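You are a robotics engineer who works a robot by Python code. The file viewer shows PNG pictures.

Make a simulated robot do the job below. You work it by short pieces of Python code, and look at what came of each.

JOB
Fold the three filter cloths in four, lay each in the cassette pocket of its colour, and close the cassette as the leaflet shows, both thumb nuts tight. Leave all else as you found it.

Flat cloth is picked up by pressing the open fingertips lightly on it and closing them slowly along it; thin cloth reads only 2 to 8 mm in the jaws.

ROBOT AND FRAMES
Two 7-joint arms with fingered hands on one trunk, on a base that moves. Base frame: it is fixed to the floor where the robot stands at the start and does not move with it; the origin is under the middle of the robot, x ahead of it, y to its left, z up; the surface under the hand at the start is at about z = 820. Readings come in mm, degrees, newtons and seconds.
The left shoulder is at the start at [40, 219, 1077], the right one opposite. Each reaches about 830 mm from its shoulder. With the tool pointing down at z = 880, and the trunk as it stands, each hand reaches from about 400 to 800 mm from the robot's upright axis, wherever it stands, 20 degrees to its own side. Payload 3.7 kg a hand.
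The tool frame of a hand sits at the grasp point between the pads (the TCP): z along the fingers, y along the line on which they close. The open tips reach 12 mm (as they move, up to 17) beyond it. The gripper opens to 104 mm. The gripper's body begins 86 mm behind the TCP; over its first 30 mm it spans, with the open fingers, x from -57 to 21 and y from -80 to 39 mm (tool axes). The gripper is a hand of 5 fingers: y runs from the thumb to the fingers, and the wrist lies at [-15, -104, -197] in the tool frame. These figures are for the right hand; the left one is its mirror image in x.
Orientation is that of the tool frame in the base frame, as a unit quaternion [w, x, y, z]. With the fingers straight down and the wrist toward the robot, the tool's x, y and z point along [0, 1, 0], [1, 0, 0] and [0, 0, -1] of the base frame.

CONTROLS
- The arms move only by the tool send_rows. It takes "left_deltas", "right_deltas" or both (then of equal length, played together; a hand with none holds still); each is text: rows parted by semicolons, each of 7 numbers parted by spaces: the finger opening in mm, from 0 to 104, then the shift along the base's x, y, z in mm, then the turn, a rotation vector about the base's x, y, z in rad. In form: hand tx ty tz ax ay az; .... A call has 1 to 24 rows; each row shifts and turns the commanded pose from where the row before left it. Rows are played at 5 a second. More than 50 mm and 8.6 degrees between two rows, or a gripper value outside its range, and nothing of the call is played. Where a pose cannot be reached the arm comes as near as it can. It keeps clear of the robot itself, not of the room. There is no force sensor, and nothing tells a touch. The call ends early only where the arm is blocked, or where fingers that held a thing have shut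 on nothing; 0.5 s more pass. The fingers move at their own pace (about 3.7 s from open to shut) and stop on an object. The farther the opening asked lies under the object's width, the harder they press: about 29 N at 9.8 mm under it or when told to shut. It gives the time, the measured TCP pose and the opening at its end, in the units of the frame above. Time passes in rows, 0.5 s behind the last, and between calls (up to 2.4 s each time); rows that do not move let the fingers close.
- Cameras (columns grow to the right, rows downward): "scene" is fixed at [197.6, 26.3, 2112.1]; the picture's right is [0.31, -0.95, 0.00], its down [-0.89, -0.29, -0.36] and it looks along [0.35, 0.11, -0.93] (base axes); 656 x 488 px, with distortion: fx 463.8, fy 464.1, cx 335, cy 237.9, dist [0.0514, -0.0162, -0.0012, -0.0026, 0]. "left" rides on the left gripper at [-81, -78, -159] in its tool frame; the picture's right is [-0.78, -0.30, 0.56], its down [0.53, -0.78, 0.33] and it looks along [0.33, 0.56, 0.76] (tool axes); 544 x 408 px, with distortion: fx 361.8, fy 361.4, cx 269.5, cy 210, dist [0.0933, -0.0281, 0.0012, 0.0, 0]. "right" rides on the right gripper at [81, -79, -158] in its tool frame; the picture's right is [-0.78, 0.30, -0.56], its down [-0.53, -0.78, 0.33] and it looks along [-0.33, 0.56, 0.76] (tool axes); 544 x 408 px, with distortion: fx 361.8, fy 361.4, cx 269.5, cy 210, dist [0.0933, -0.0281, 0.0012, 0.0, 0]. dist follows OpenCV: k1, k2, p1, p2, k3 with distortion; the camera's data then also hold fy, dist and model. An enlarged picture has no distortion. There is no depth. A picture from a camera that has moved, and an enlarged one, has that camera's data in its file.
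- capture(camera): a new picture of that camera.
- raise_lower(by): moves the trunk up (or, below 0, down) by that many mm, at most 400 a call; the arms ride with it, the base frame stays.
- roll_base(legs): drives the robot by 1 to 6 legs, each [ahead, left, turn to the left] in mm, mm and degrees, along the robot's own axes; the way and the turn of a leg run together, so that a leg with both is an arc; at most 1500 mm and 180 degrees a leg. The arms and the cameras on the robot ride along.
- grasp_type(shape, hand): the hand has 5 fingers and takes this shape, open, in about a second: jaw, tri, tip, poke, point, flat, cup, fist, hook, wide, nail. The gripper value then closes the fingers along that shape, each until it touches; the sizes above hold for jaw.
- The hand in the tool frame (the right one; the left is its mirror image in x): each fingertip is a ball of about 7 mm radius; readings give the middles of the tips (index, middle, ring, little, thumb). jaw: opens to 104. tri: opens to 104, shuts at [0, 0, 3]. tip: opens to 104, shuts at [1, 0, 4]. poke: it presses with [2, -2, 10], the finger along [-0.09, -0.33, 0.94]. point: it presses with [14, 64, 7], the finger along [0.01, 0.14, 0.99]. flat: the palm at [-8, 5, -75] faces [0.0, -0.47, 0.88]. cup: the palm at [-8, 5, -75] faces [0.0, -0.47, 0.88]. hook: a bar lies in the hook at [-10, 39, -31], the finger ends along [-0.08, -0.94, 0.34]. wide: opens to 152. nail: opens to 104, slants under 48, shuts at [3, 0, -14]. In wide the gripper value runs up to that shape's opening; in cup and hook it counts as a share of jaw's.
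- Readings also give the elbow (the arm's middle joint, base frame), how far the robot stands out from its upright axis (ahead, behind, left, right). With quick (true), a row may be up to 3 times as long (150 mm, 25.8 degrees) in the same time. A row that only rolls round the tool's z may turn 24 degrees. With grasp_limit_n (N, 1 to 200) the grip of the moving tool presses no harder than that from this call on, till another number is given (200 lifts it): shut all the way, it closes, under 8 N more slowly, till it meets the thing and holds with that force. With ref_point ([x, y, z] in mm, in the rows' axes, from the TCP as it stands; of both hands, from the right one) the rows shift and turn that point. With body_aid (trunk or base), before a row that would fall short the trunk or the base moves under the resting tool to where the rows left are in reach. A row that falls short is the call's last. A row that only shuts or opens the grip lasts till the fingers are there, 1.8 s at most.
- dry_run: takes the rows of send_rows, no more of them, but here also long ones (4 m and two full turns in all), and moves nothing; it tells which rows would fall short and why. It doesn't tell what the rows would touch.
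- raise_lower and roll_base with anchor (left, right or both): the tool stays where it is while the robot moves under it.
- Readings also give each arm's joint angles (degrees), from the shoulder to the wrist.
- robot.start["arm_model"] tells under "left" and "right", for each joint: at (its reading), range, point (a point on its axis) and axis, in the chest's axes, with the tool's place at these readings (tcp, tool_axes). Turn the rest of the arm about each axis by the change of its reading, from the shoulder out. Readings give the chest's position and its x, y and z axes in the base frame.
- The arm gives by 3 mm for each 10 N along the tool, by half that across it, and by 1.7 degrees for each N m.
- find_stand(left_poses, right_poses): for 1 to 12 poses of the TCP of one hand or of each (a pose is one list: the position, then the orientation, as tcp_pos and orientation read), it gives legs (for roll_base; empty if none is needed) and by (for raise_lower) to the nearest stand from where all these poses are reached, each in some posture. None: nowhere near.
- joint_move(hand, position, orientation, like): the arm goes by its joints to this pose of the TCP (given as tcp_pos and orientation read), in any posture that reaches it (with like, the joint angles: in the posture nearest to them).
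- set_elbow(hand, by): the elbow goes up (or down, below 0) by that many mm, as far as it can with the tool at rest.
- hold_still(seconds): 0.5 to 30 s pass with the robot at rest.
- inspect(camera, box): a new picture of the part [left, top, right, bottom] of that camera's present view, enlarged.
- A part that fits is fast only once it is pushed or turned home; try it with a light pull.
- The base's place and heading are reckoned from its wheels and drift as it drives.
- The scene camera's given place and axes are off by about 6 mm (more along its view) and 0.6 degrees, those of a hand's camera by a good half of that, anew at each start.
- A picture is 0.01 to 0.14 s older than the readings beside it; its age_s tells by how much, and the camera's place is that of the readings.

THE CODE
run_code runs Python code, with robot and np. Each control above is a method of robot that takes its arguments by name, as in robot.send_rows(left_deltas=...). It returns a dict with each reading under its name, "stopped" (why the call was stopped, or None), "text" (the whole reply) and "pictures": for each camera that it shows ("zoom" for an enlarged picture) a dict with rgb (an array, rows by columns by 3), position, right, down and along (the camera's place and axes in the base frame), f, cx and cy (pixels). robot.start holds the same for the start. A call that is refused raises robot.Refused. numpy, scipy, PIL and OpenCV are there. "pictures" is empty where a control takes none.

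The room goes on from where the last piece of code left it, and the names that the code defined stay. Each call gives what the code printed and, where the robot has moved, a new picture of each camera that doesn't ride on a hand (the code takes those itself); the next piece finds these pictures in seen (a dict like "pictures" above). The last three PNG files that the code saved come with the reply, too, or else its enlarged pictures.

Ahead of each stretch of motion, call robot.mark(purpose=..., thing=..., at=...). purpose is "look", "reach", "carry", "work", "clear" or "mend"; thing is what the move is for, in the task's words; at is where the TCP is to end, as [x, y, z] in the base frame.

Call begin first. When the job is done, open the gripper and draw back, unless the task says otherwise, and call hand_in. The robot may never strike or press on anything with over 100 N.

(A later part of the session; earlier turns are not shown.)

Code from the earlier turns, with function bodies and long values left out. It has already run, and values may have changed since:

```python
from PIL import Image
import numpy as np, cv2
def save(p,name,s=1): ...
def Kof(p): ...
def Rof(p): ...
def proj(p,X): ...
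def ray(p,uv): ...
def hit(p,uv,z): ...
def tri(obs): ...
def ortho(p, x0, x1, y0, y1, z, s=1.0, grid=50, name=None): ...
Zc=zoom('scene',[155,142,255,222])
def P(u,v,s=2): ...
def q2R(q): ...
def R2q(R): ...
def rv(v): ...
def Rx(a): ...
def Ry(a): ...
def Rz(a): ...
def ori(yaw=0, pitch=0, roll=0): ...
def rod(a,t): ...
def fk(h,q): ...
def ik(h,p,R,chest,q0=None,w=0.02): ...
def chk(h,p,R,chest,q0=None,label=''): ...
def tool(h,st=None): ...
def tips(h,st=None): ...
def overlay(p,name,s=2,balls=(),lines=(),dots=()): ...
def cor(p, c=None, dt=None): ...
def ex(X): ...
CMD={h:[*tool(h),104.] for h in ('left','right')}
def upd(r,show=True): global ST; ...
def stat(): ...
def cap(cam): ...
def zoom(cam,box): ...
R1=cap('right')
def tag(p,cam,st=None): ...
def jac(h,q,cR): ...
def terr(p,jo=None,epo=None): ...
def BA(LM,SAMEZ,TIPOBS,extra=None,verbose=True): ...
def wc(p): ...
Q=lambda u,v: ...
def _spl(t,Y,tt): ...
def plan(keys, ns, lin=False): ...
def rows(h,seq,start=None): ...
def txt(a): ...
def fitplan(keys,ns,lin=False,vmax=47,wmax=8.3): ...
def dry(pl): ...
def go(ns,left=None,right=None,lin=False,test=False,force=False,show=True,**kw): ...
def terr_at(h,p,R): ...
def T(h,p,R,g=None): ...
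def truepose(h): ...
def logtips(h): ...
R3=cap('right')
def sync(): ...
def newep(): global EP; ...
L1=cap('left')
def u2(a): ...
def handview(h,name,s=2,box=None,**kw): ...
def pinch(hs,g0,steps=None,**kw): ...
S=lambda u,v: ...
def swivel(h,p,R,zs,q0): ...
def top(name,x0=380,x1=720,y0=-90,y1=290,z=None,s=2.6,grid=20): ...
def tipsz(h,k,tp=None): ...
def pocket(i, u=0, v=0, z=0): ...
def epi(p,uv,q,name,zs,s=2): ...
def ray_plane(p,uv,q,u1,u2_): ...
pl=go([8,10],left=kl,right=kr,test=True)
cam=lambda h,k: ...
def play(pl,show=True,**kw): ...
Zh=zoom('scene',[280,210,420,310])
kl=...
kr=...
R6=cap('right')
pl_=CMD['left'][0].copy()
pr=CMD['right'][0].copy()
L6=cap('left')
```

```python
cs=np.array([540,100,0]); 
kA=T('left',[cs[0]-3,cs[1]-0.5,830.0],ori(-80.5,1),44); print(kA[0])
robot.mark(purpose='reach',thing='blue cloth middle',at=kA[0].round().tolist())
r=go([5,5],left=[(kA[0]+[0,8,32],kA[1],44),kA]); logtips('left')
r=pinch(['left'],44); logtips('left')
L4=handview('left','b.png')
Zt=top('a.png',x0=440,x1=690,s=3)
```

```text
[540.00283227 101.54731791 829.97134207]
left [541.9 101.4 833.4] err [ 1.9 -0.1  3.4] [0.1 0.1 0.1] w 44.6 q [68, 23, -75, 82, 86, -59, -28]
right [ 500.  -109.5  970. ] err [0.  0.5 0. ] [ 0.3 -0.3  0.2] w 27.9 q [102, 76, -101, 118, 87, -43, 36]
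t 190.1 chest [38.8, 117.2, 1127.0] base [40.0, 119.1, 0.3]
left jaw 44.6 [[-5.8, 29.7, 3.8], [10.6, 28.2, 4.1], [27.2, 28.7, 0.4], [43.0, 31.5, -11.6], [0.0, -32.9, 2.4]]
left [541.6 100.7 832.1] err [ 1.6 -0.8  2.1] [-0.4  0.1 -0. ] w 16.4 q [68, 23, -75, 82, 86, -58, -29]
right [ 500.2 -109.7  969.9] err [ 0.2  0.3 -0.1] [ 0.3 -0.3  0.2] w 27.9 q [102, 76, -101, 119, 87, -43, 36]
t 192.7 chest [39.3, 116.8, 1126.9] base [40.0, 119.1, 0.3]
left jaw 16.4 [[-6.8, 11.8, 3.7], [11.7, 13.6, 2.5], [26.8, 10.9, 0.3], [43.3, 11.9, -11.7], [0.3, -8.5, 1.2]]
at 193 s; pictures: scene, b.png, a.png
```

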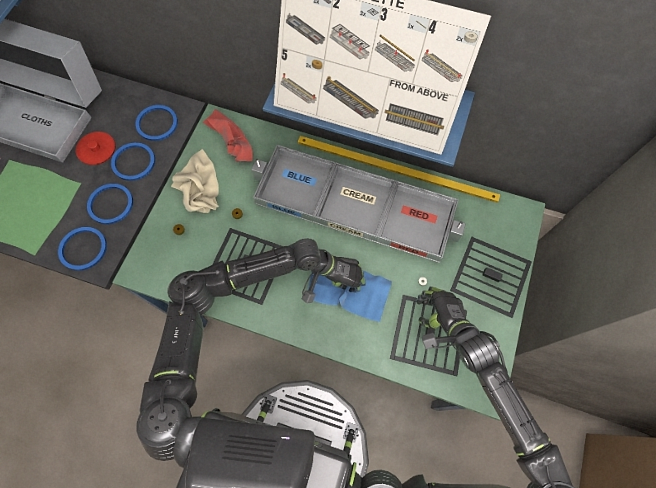

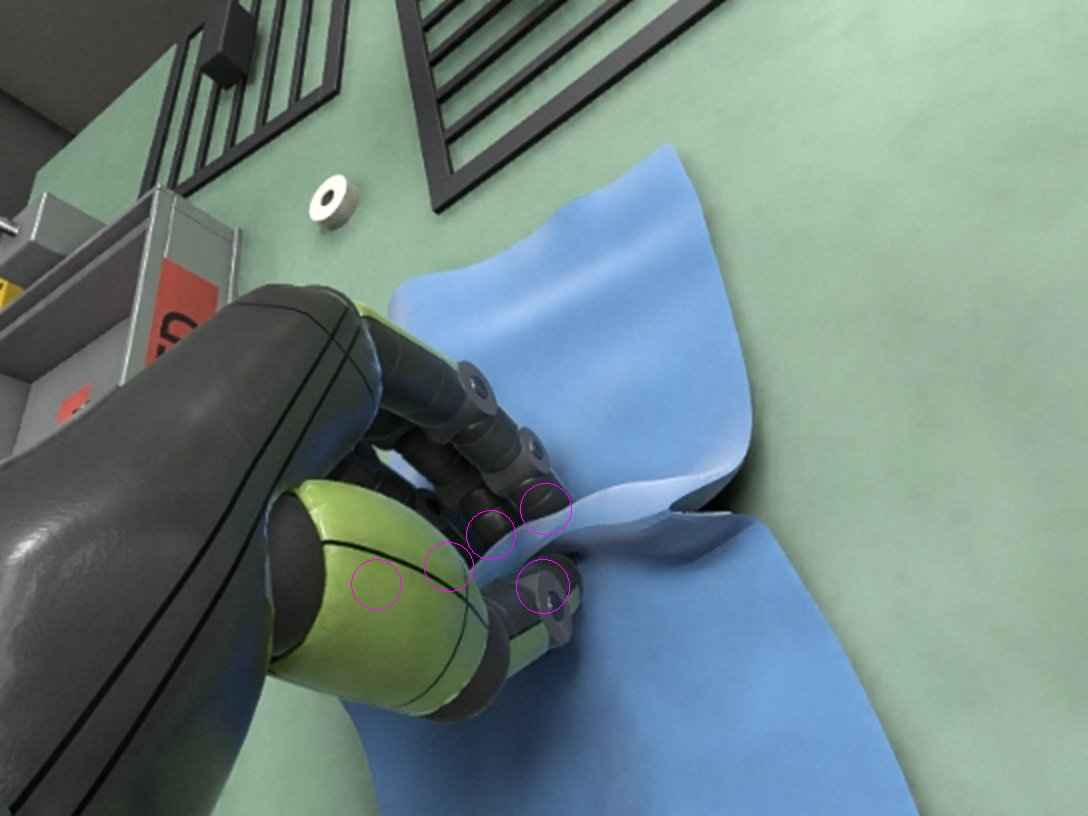

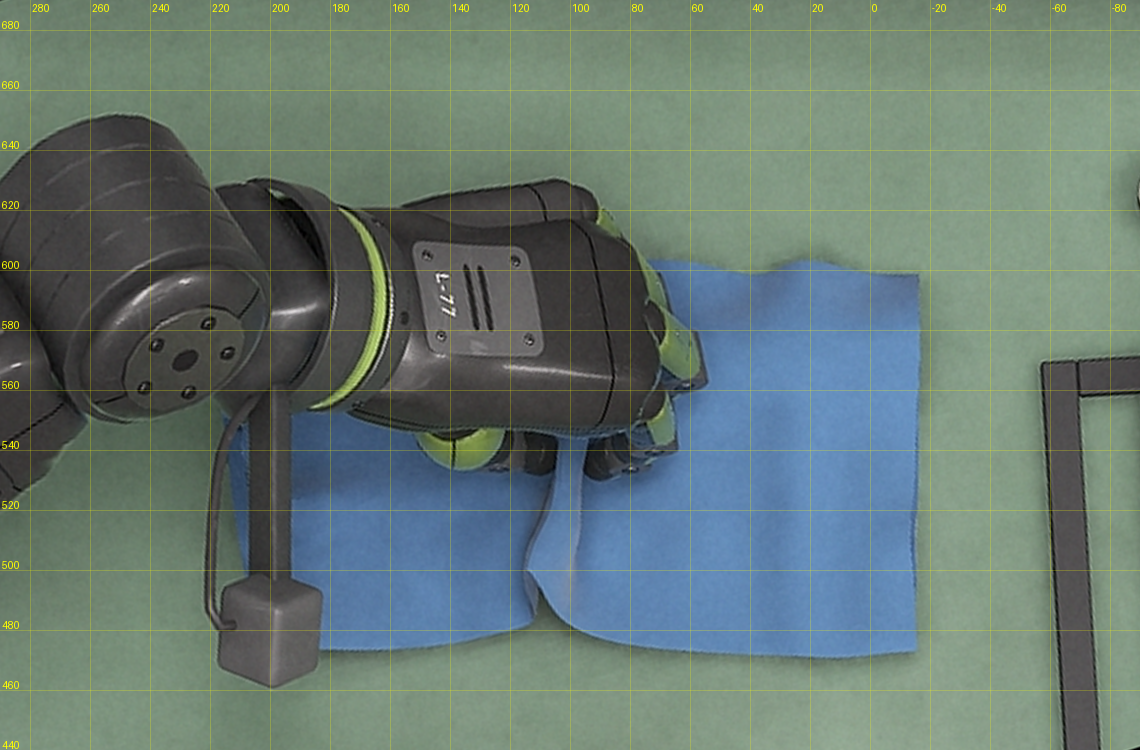

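```python
robot.mark(purpose='carry',thing='folded blue cloth',at=[847,352,858])
p=CMD['left'][0].copy()
kl=[(p+[0,0,12],None,0),(p+[0,3,140],ori(-75,1),0),(np.array([555,330,995.]),ori(3,0),0),(np.array([572,366,965.]),ori(6,-5),0),(np.array([600,364,915.]),ori(6.7,-12),0),(np.array([665,360,892.]),ori(6.7,-15),0)]
r=go([3,6,11,3,4,5],left=kl); logtips('left')
L4=cap('left'); save(L4,'b.png',2)
Zh=zoom('scene',[230,180,330,280]); save(Zh,'a.png',1.6)
```

```text
left [666.8 360.8 891. ] err [ 1.8  0.8 -1. ] [ 0.1 -0.2 -0. ] w 11.8 q [81, 34, -77, 65, 67, -76, 38]
right [ 500.5 -109.3  969.9] err [ 0.5  0.7 -0.1] [ 0.3 -0.3  0.1] w 27.9 q [102, 76, -101, 119, 87, -43, 36]
t 200.7 chest [40.5, 117.6, 1126.5] base [40.1, 119.1, 0.3]
left jaw 11.8 [[-6.2, 9.1, 3.0], [11.7, 10.8, 3.1], [26.9, 7.4, 0.1], [43.1, 8.9, -12.0], [-0.1, -7.6, 1.0]]
at 201 s; pictures: scene, b.png, a.png
```

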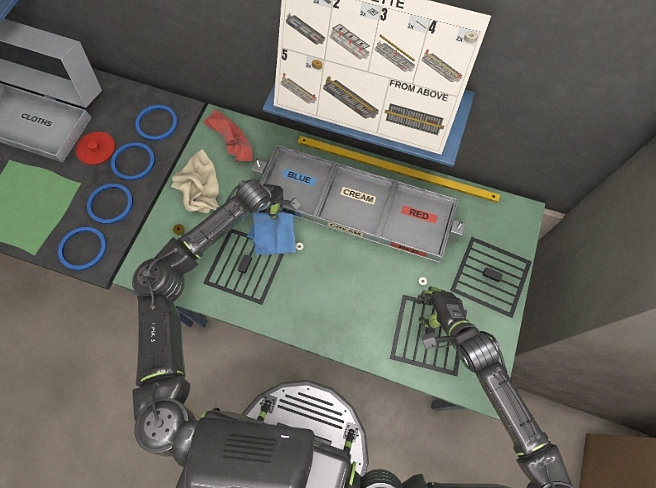

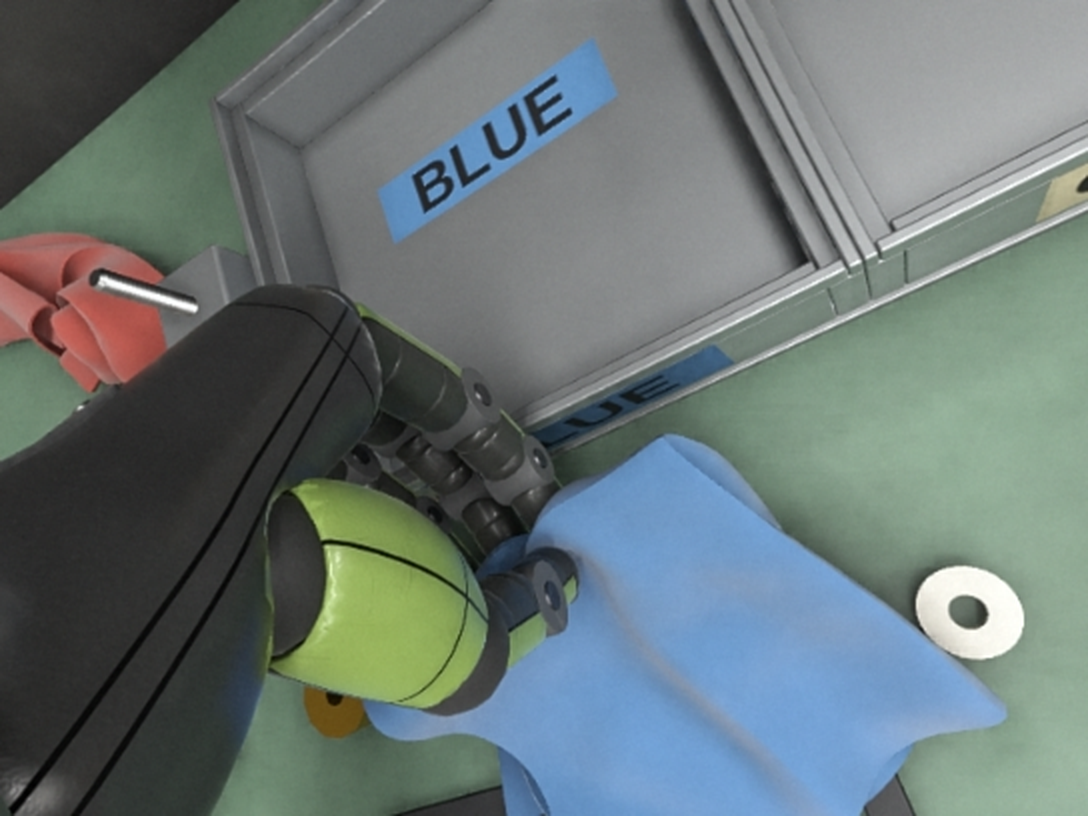

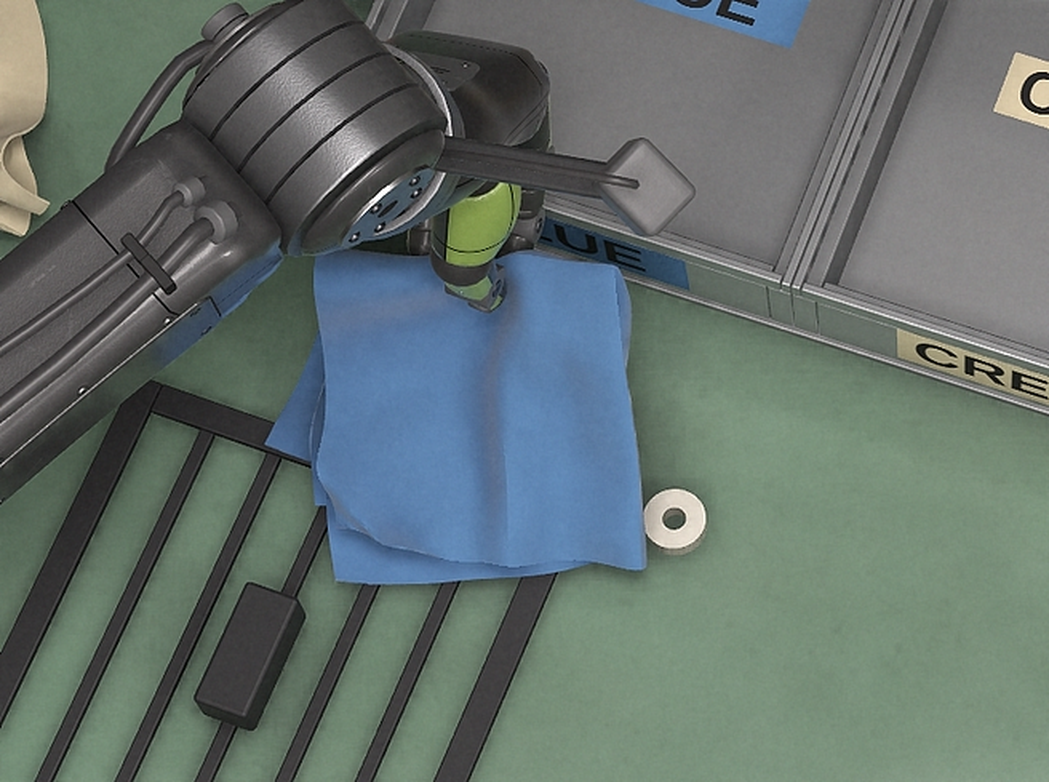

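```python
r=go([3],left=[(np.array([690,360,891.]),ori(0,-15),0)],show=False)
r=robot.roll_base(legs=[[112,0,0]]); upd(r,False); sync(); newep(); stat()
k=T('left',pocket(0,38,0,857),ori(-4,-12),0); print(k[0])
pl=go([5],left=[k],test=True)
L4=cap('left'); save(L4,'b.png',2)
Zh=zoom('scene',[240,145,340,235]); save(Zh,'a.png',1.6)
```

```text
left [808.  359.7 889.7] err [0. 0. 0.] [0. 0. 0.] w 11.8 q [82, 29, -76, 54, 69, -74, 25]
right [ 616.5 -109.9  970. ] err [0. 0. 0.] [0. 0. 0.] w 27.9 q [102, 76, -101, 119, 87, -43, 36]
t 203.6 chest [157.1, 117.4, 1126.5] base [154.8, 112.0, -0.1]
[845.10708666 355.99992053 857.26392882]
test 5 rows: every row is in reach
at 204 s; pictures: scene, b.png, a.png
```

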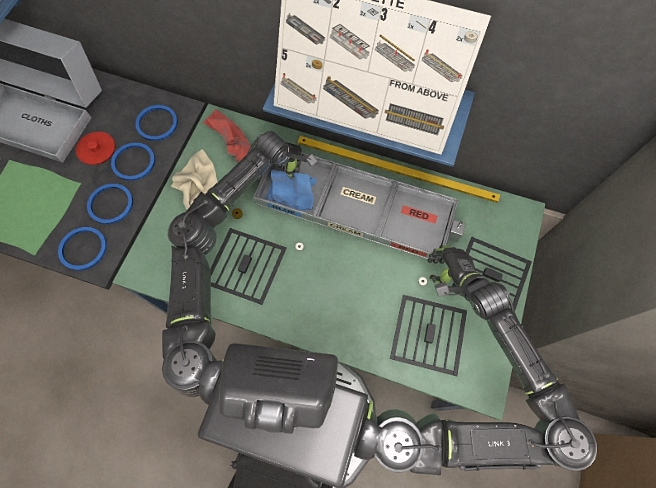

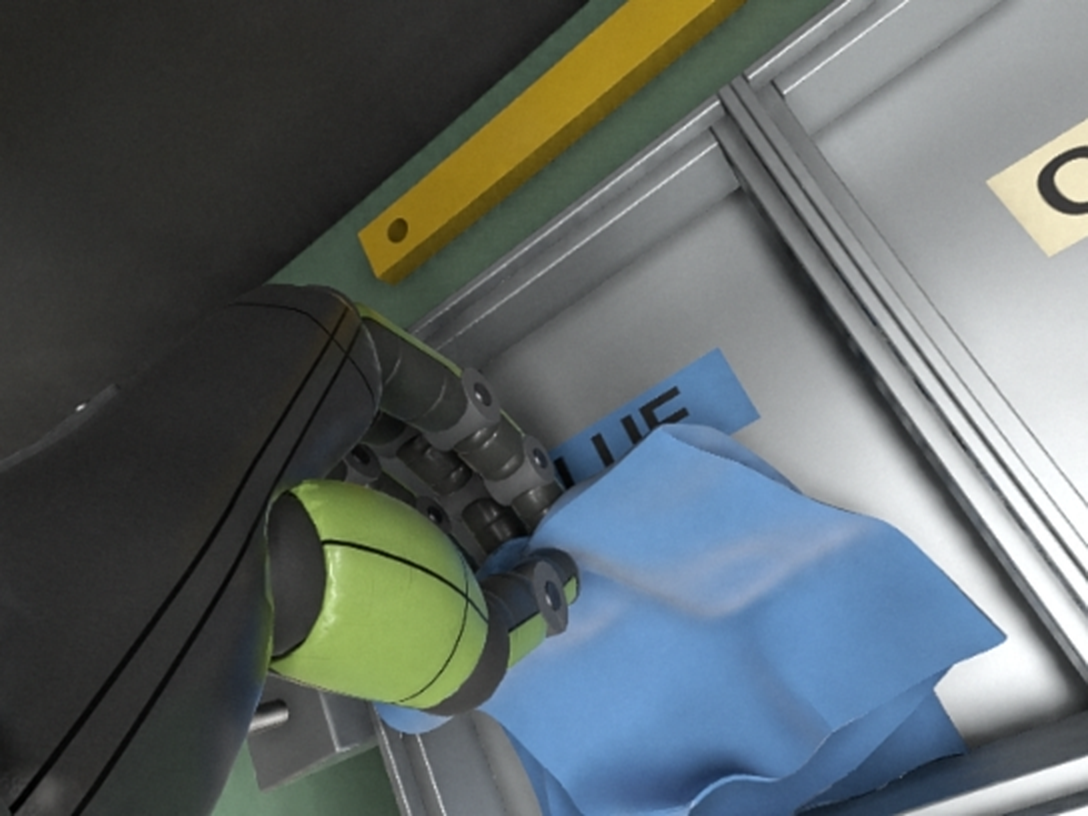

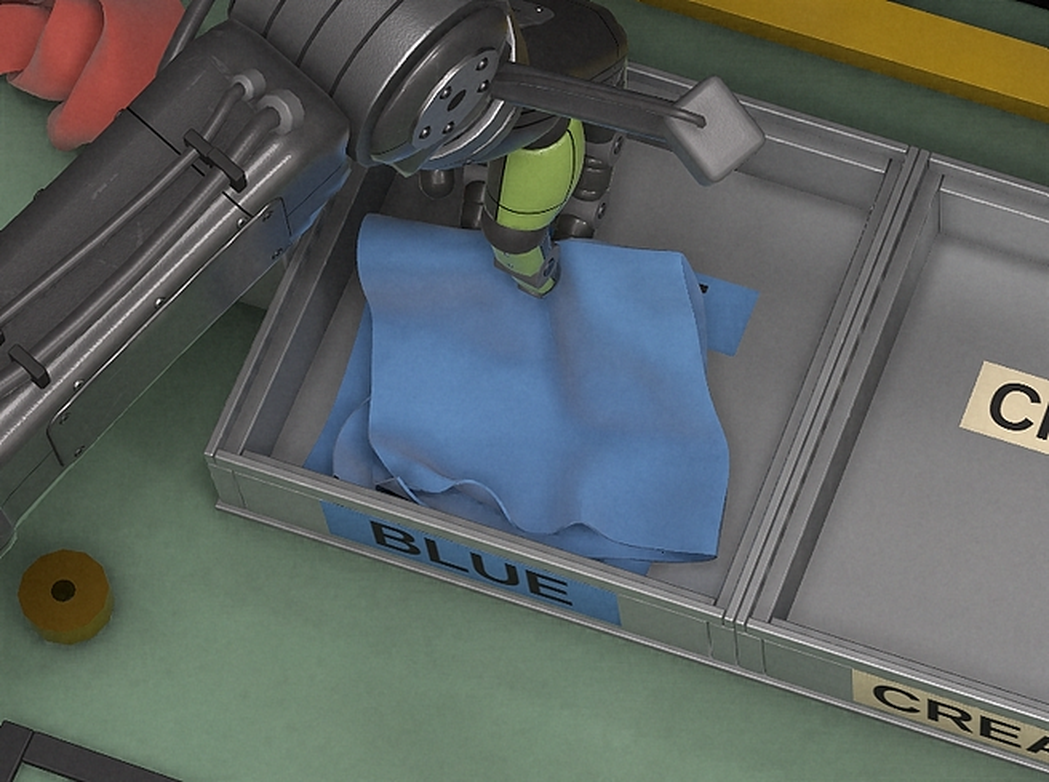

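```python
k=T('left',pocket(0,43,2,858),ori(-4,-12),0); print(k[0])
r=go([5],left=[k]); logtips('left')
L4=cap('left'); save(L4,'b.png',2)
Zh=zoom('scene',[250,140,340,220]); save(Zh,'a.png',1.6)
ortho(wc(Zh),690,920,240,470,826,4,grid=20,name='c.png')
```

```text
[850.10041893 357.88980189 858.22746071]
left [850.  357.8 857.7] err [-0.1 -0.1 -0.5] [-0.1  0.1  0.1] w 11.8 q [81, 19, -74, 33, 70, -65, 10]
right [ 616.6 -110.   970.1] err [ 0.1 -0.1  0.1] [0. 0. 0.] w 27.9 q [102, 76, -101, 119, 87, -43, 36]
t 205.2 chest [157.1, 117.2, 1126.5] base [154.7, 112.1, -0.1]
left jaw 11.8 [[-6.2, 9.1, 3.0], [11.7, 10.8, 3.1], [26.9, 7.4, 0.1], [43.1, 8.9, -12.0], [-0.1, -7.6, 1.0]]
at 205 s; pictures: scene, b.png, a.png, c.png
```

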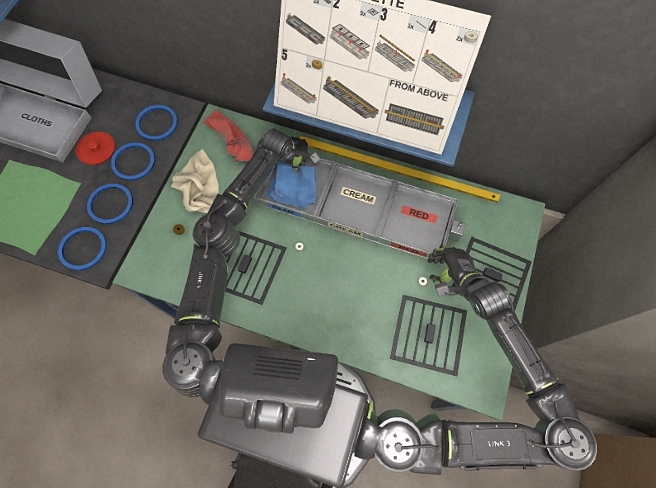

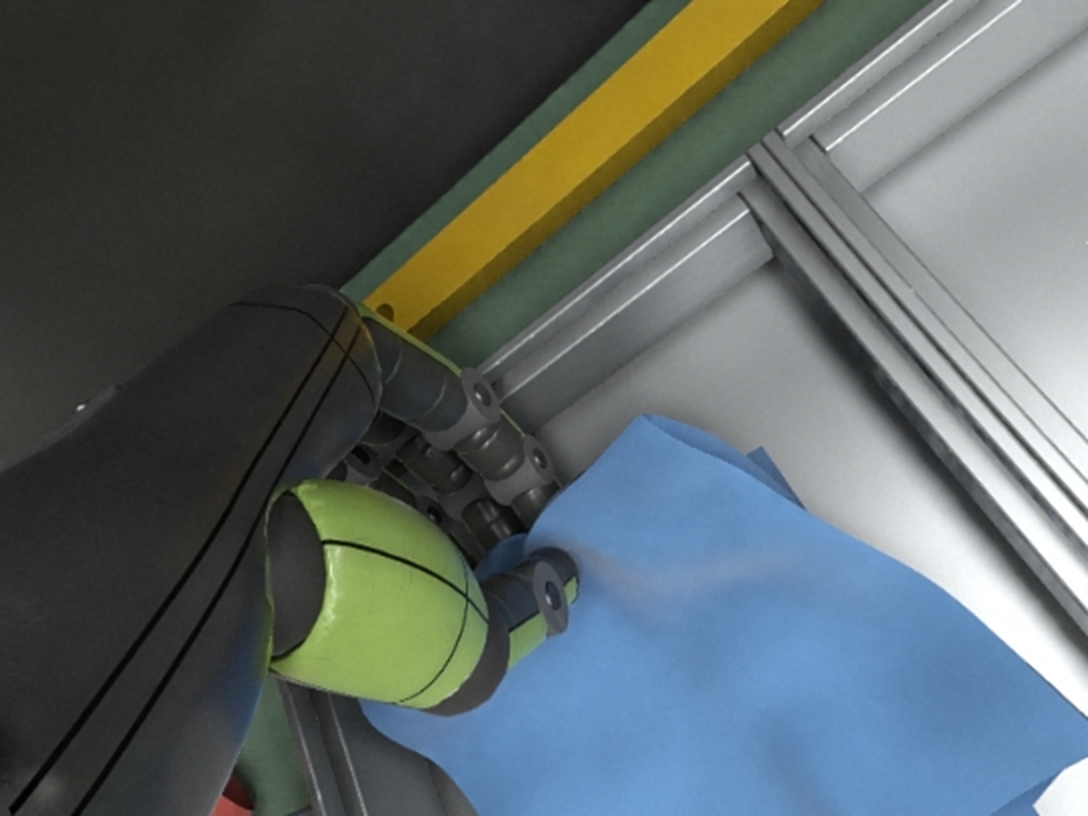

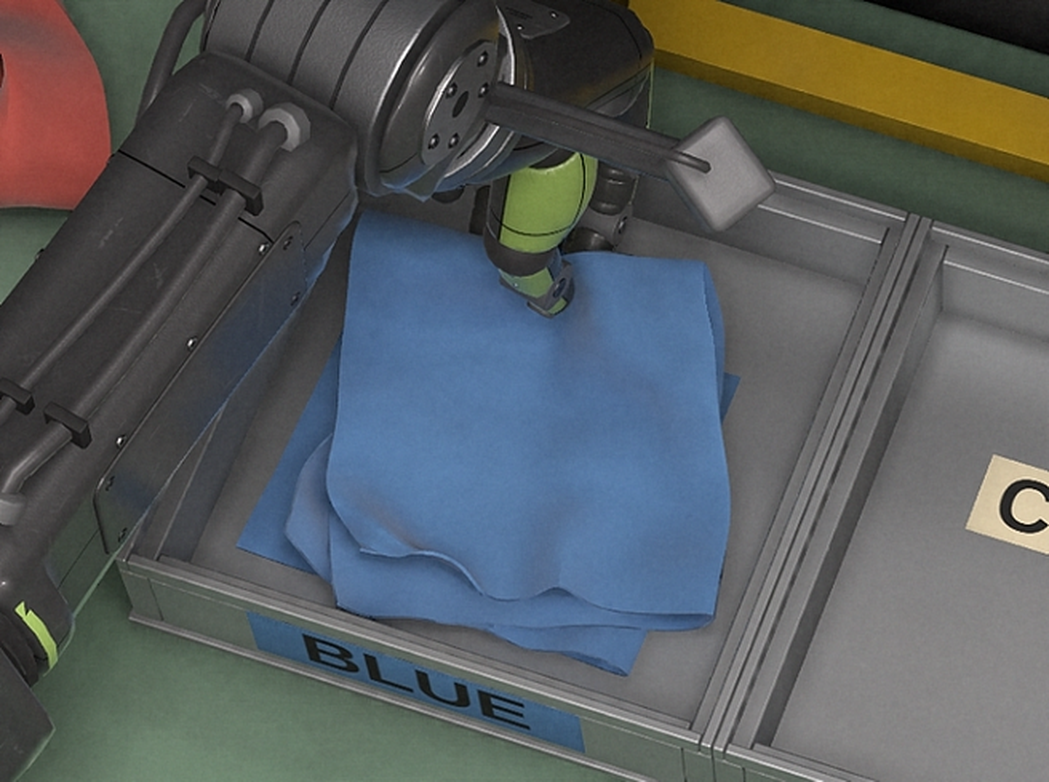

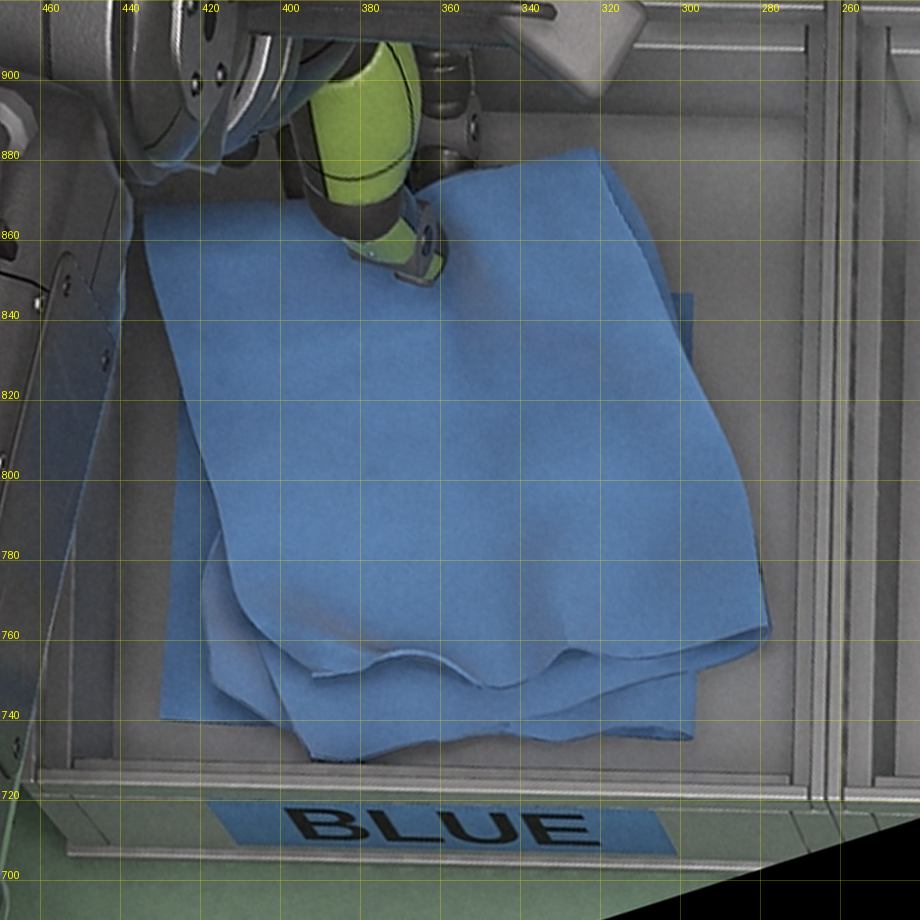

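```python
robot.mark(purpose='clear',thing='blue cloth',at=[760,470,960])
p=CMD['left'][0].copy()
r=go([2,3],left=[(p+[-1,0,3],None,24),(p+[0,0,8],None,24)],show=False)
r=go([4,3,6],left=[(p+[14,0,30],ori(-4,-5),24),(p+[-5,15,62],ori(0,15),24),(np.array([740,540,985.]),ori(0,15),36)])
Zh=zoom('scene',[250,140,340,220]); save(Zh,'a.png',1.6)
ortho(wc(Zh),690,920,240,470,828,4,grid=20,name='c.png')
L4=cap('left'); save(L4,'b.png',2)
```

```text
left [740.3 540.3 984.5] err [ 0.3  0.3 -0.5] [-0.1  0.2 -0.3] w 35.6 q [77, 72, -69, 93, 67, -50, 25]
right [ 616.9 -109.   969.9] err [ 0.4  0.9 -0.1] [0. 0. 0.] w 27.9 q [102, 76, -101, 118, 88, -43, 36]
t 209.7 chest [155.7, 118.6, 1126.0] base [154.7, 112.0, -0.1]
at 210 s; pictures: scene, a.png, c.png, b.png
```

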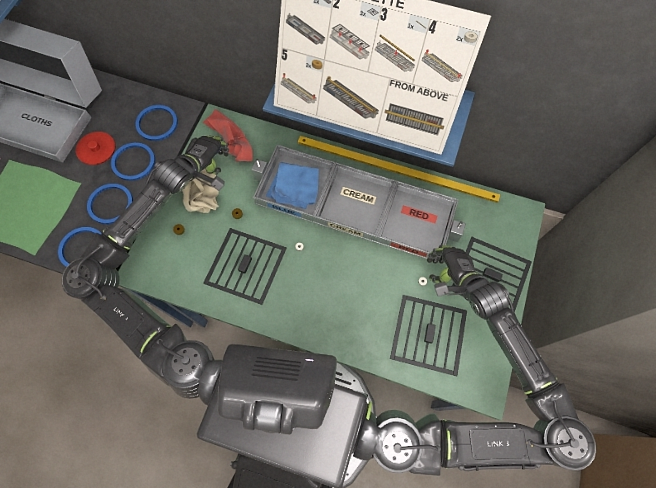

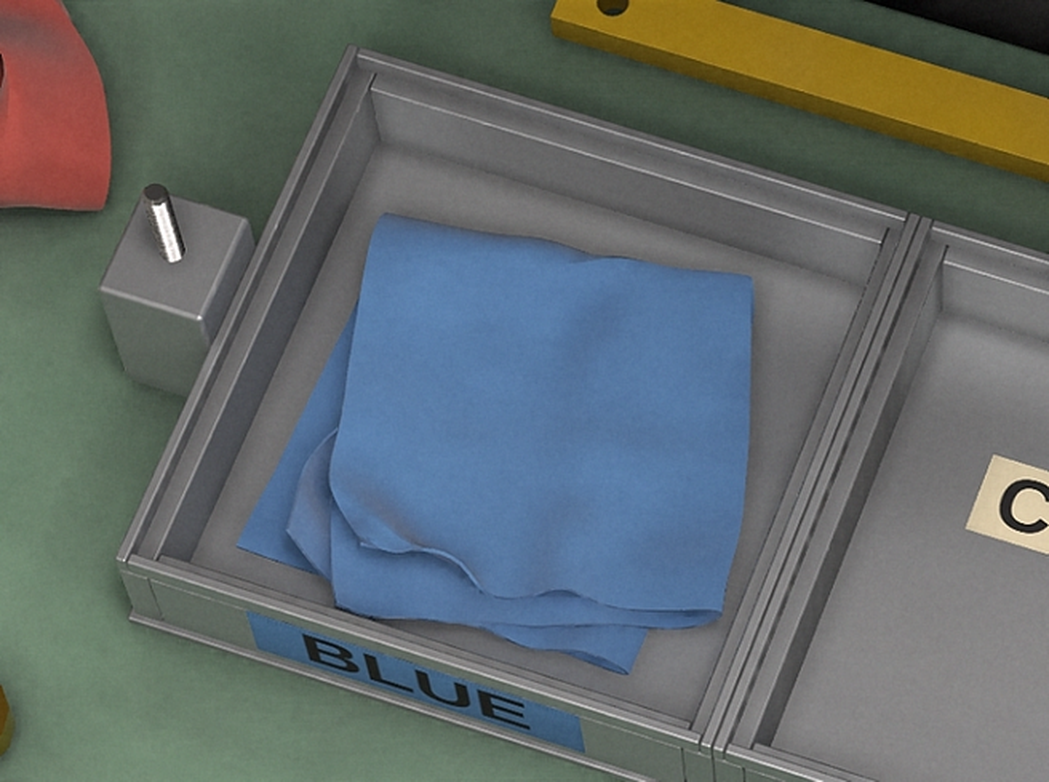

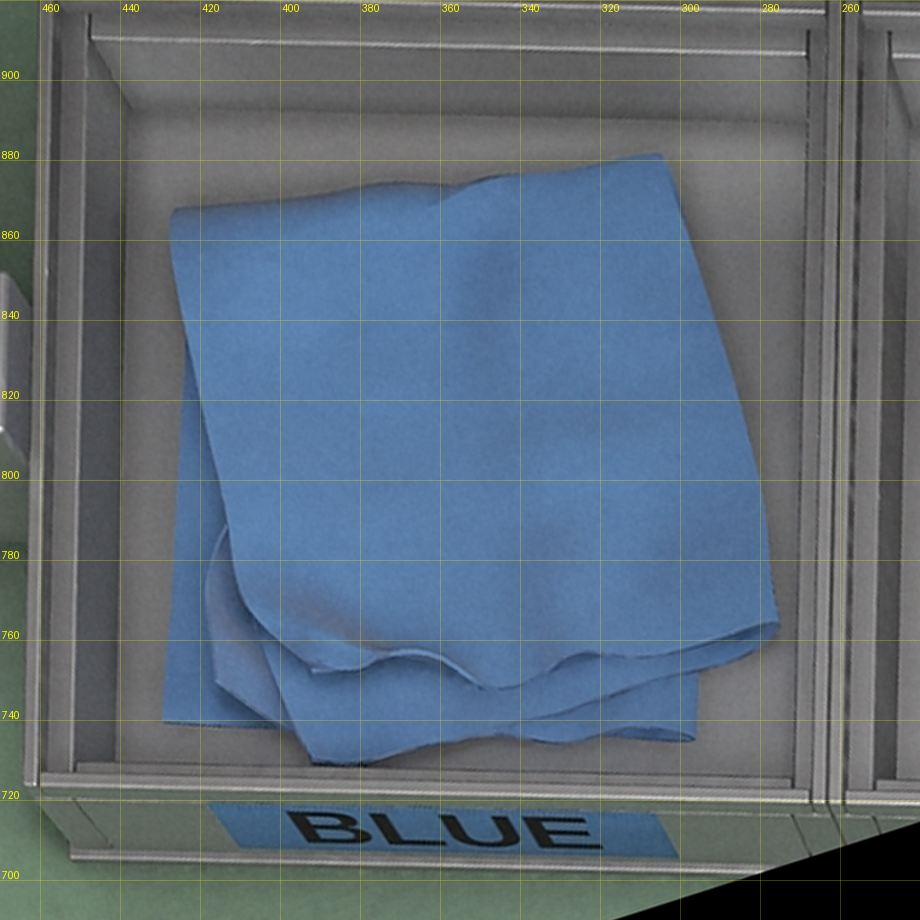

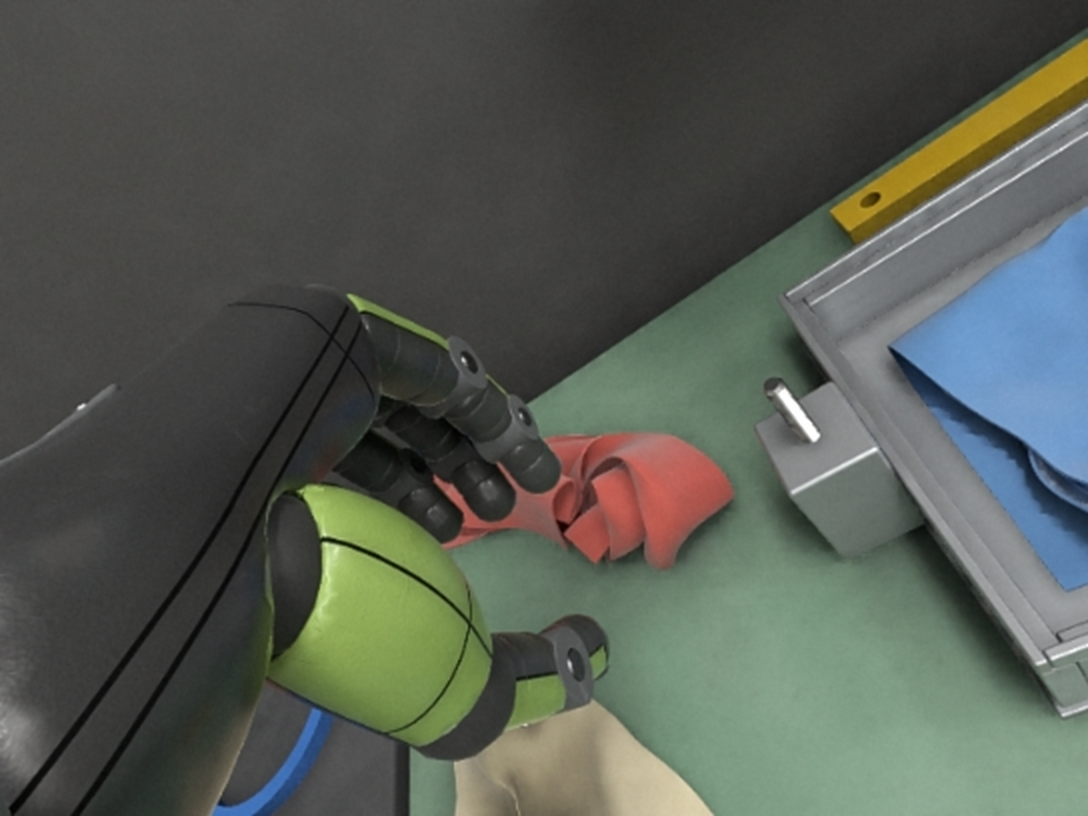

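```python
C16=lambda u,v:P(u,v,1.5)
print('right tip',tri([(wc(Zc),C16(614,585)),(wc(L1),P(567,335))]), tri([(wc(Zc),C16(614,585)),(wc(R1),Q(897,186))]))
print('2nd',tri([(wc(Zc),C16(585,622)),(wc(L1),P(570,365))]))
print('far',tri([(wc(Zc),C16(468,67)),(wc(R1),Q(1081,235))]))
print('left',tri([(wc(Zc),C16(180,408)),(wc(L1),P(376,461))]))
print('left raised',tri([(wc(Zc),C16(258,415)),(wc(R1),Q(983,50))]))
Image.fromarray(R1['rgb'][10:110,335:445]).resize((1100,1000),Image.LANCZOS).save('a.png')
Image.fromarray(R3['rgb'][0:80,365:475]).resize((1100,800),Image.LANCZOS).save('b.png')
Zc2=zoom('scene',[190,185,232,220]); save(Zc2,'c.png',1.6)
```

```text
right tip (array([660.6, 548.9, 836. ]), array([0.3, 0.3])) (array([659.1, 554.4, 825.5]), array([5.3, 5.3]))
2nd (array([649.8, 558.6, 823.3]), array([0.3, 0.3]))
far (array([838.9, 685.4, 818.1]), array([0.1, 0.1]))
left (array([682.2, 723.2, 821.7]), array([0.5, 0.5]))
left raised (array([671.9, 674.6, 863.4]), array([0.2, 0.2]))
at 210 s; pictures: a.png, b.png, c.png
```

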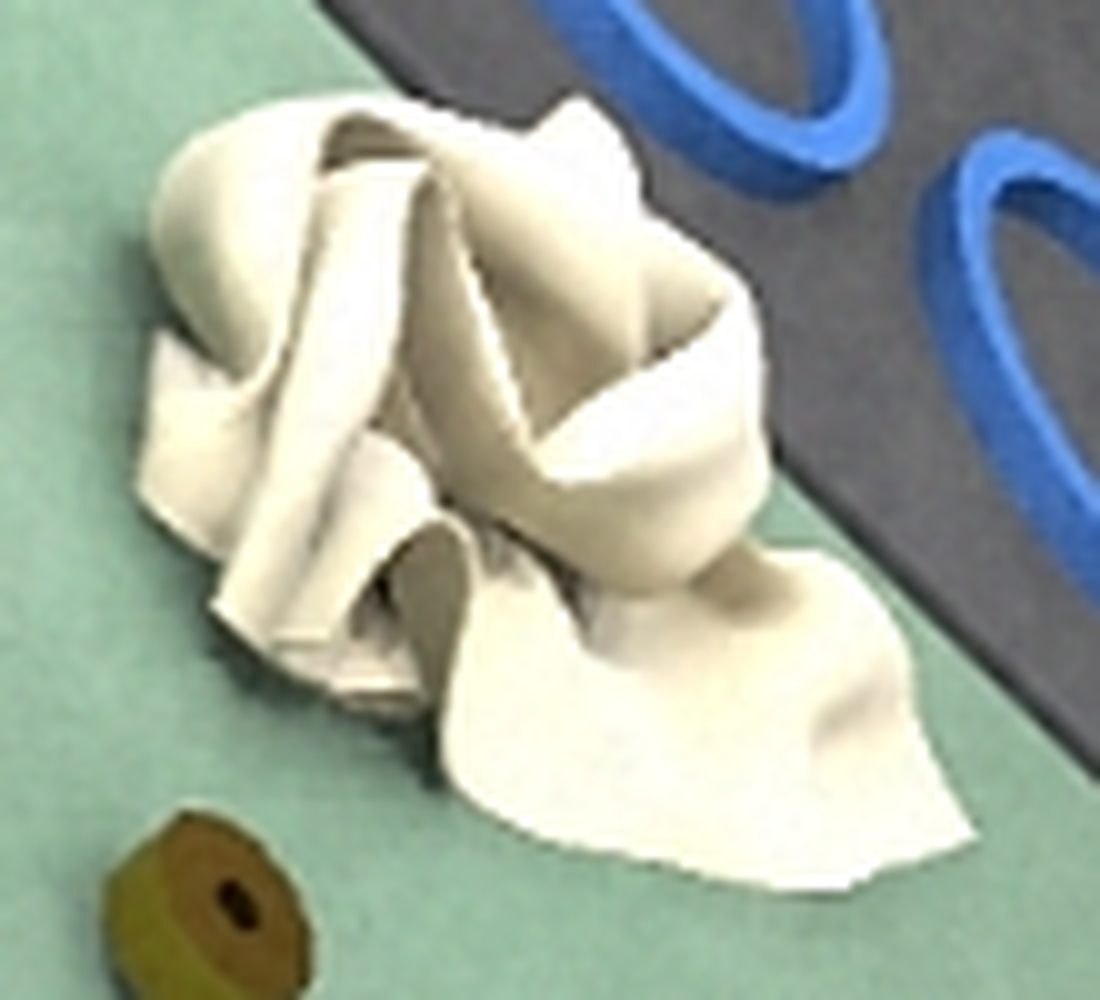

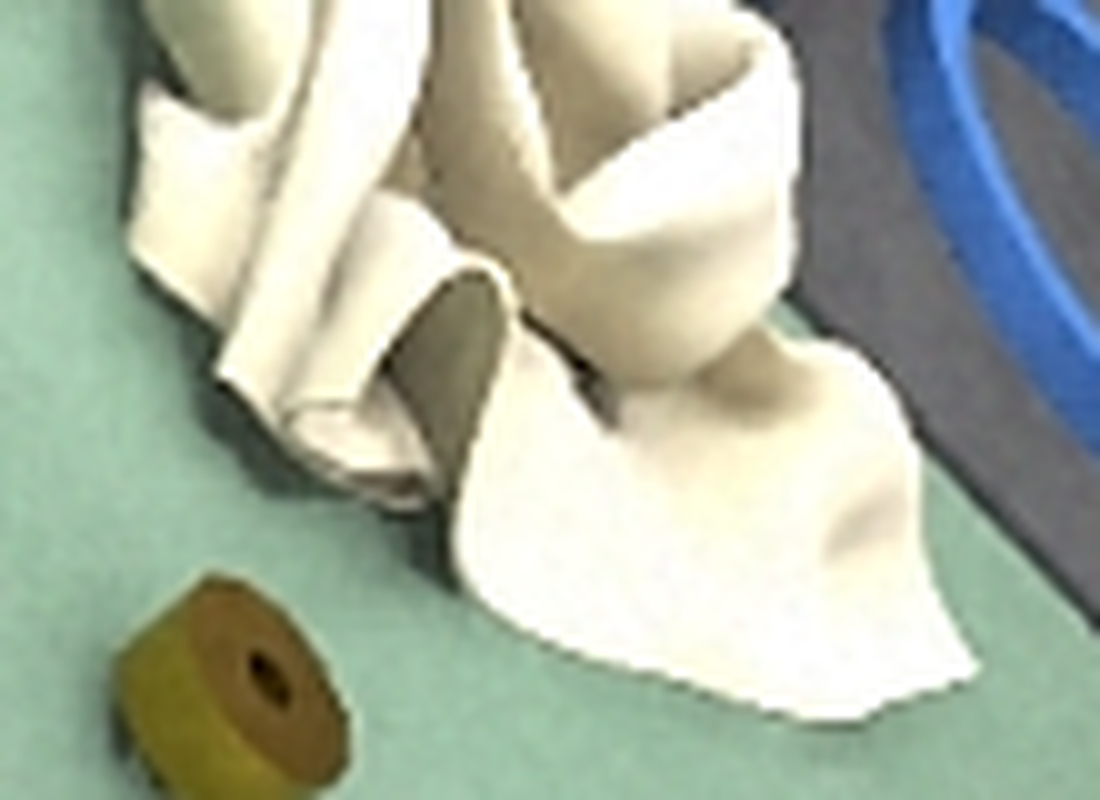

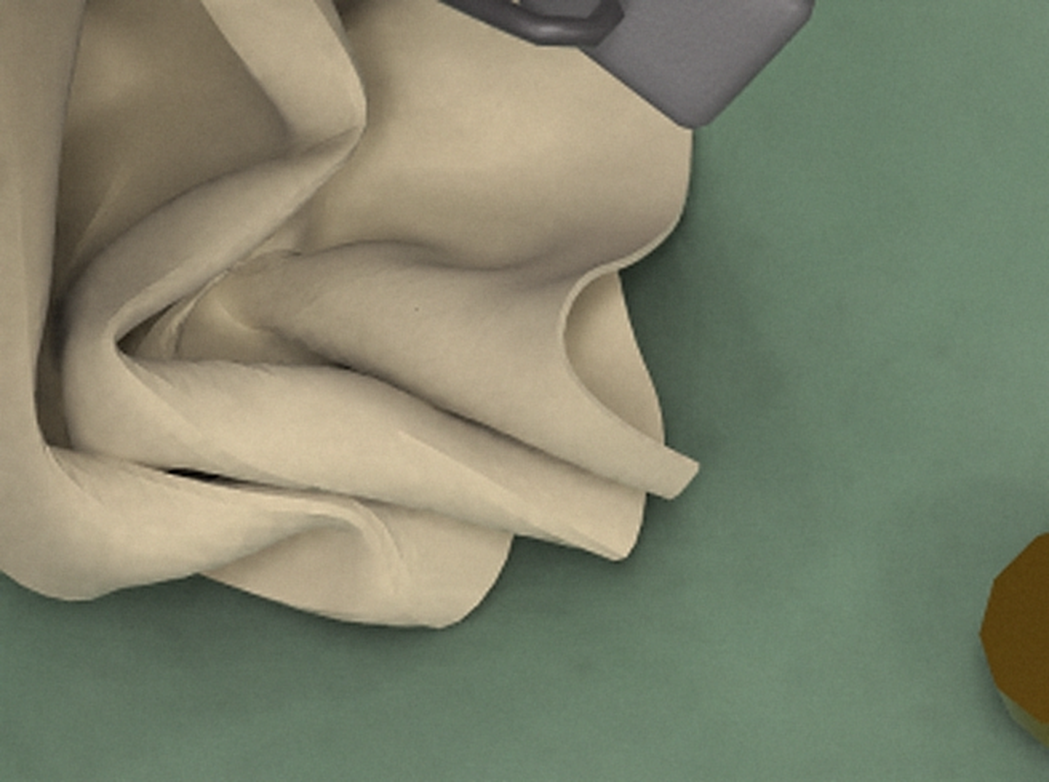

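```python
Image.fromarray(Zc['rgb'][180:400,100:330]).resize((1150,1100),Image.LANCZOS).save('a.png')
Zc3=zoom('scene',[168,168,205,205]); save(Zc3,'b.png',1.6)
Image.fromarray(R3['rgb'][0:80,365:475]).resize((1100,800),Image.LANCZOS)
Image.fromarray(R6['rgb']).resize((10,10))
R9=cap('right'); save(R9,'c.png',2)
```

```text
at 210 s; pictures: a.png, b.png, c.png
```

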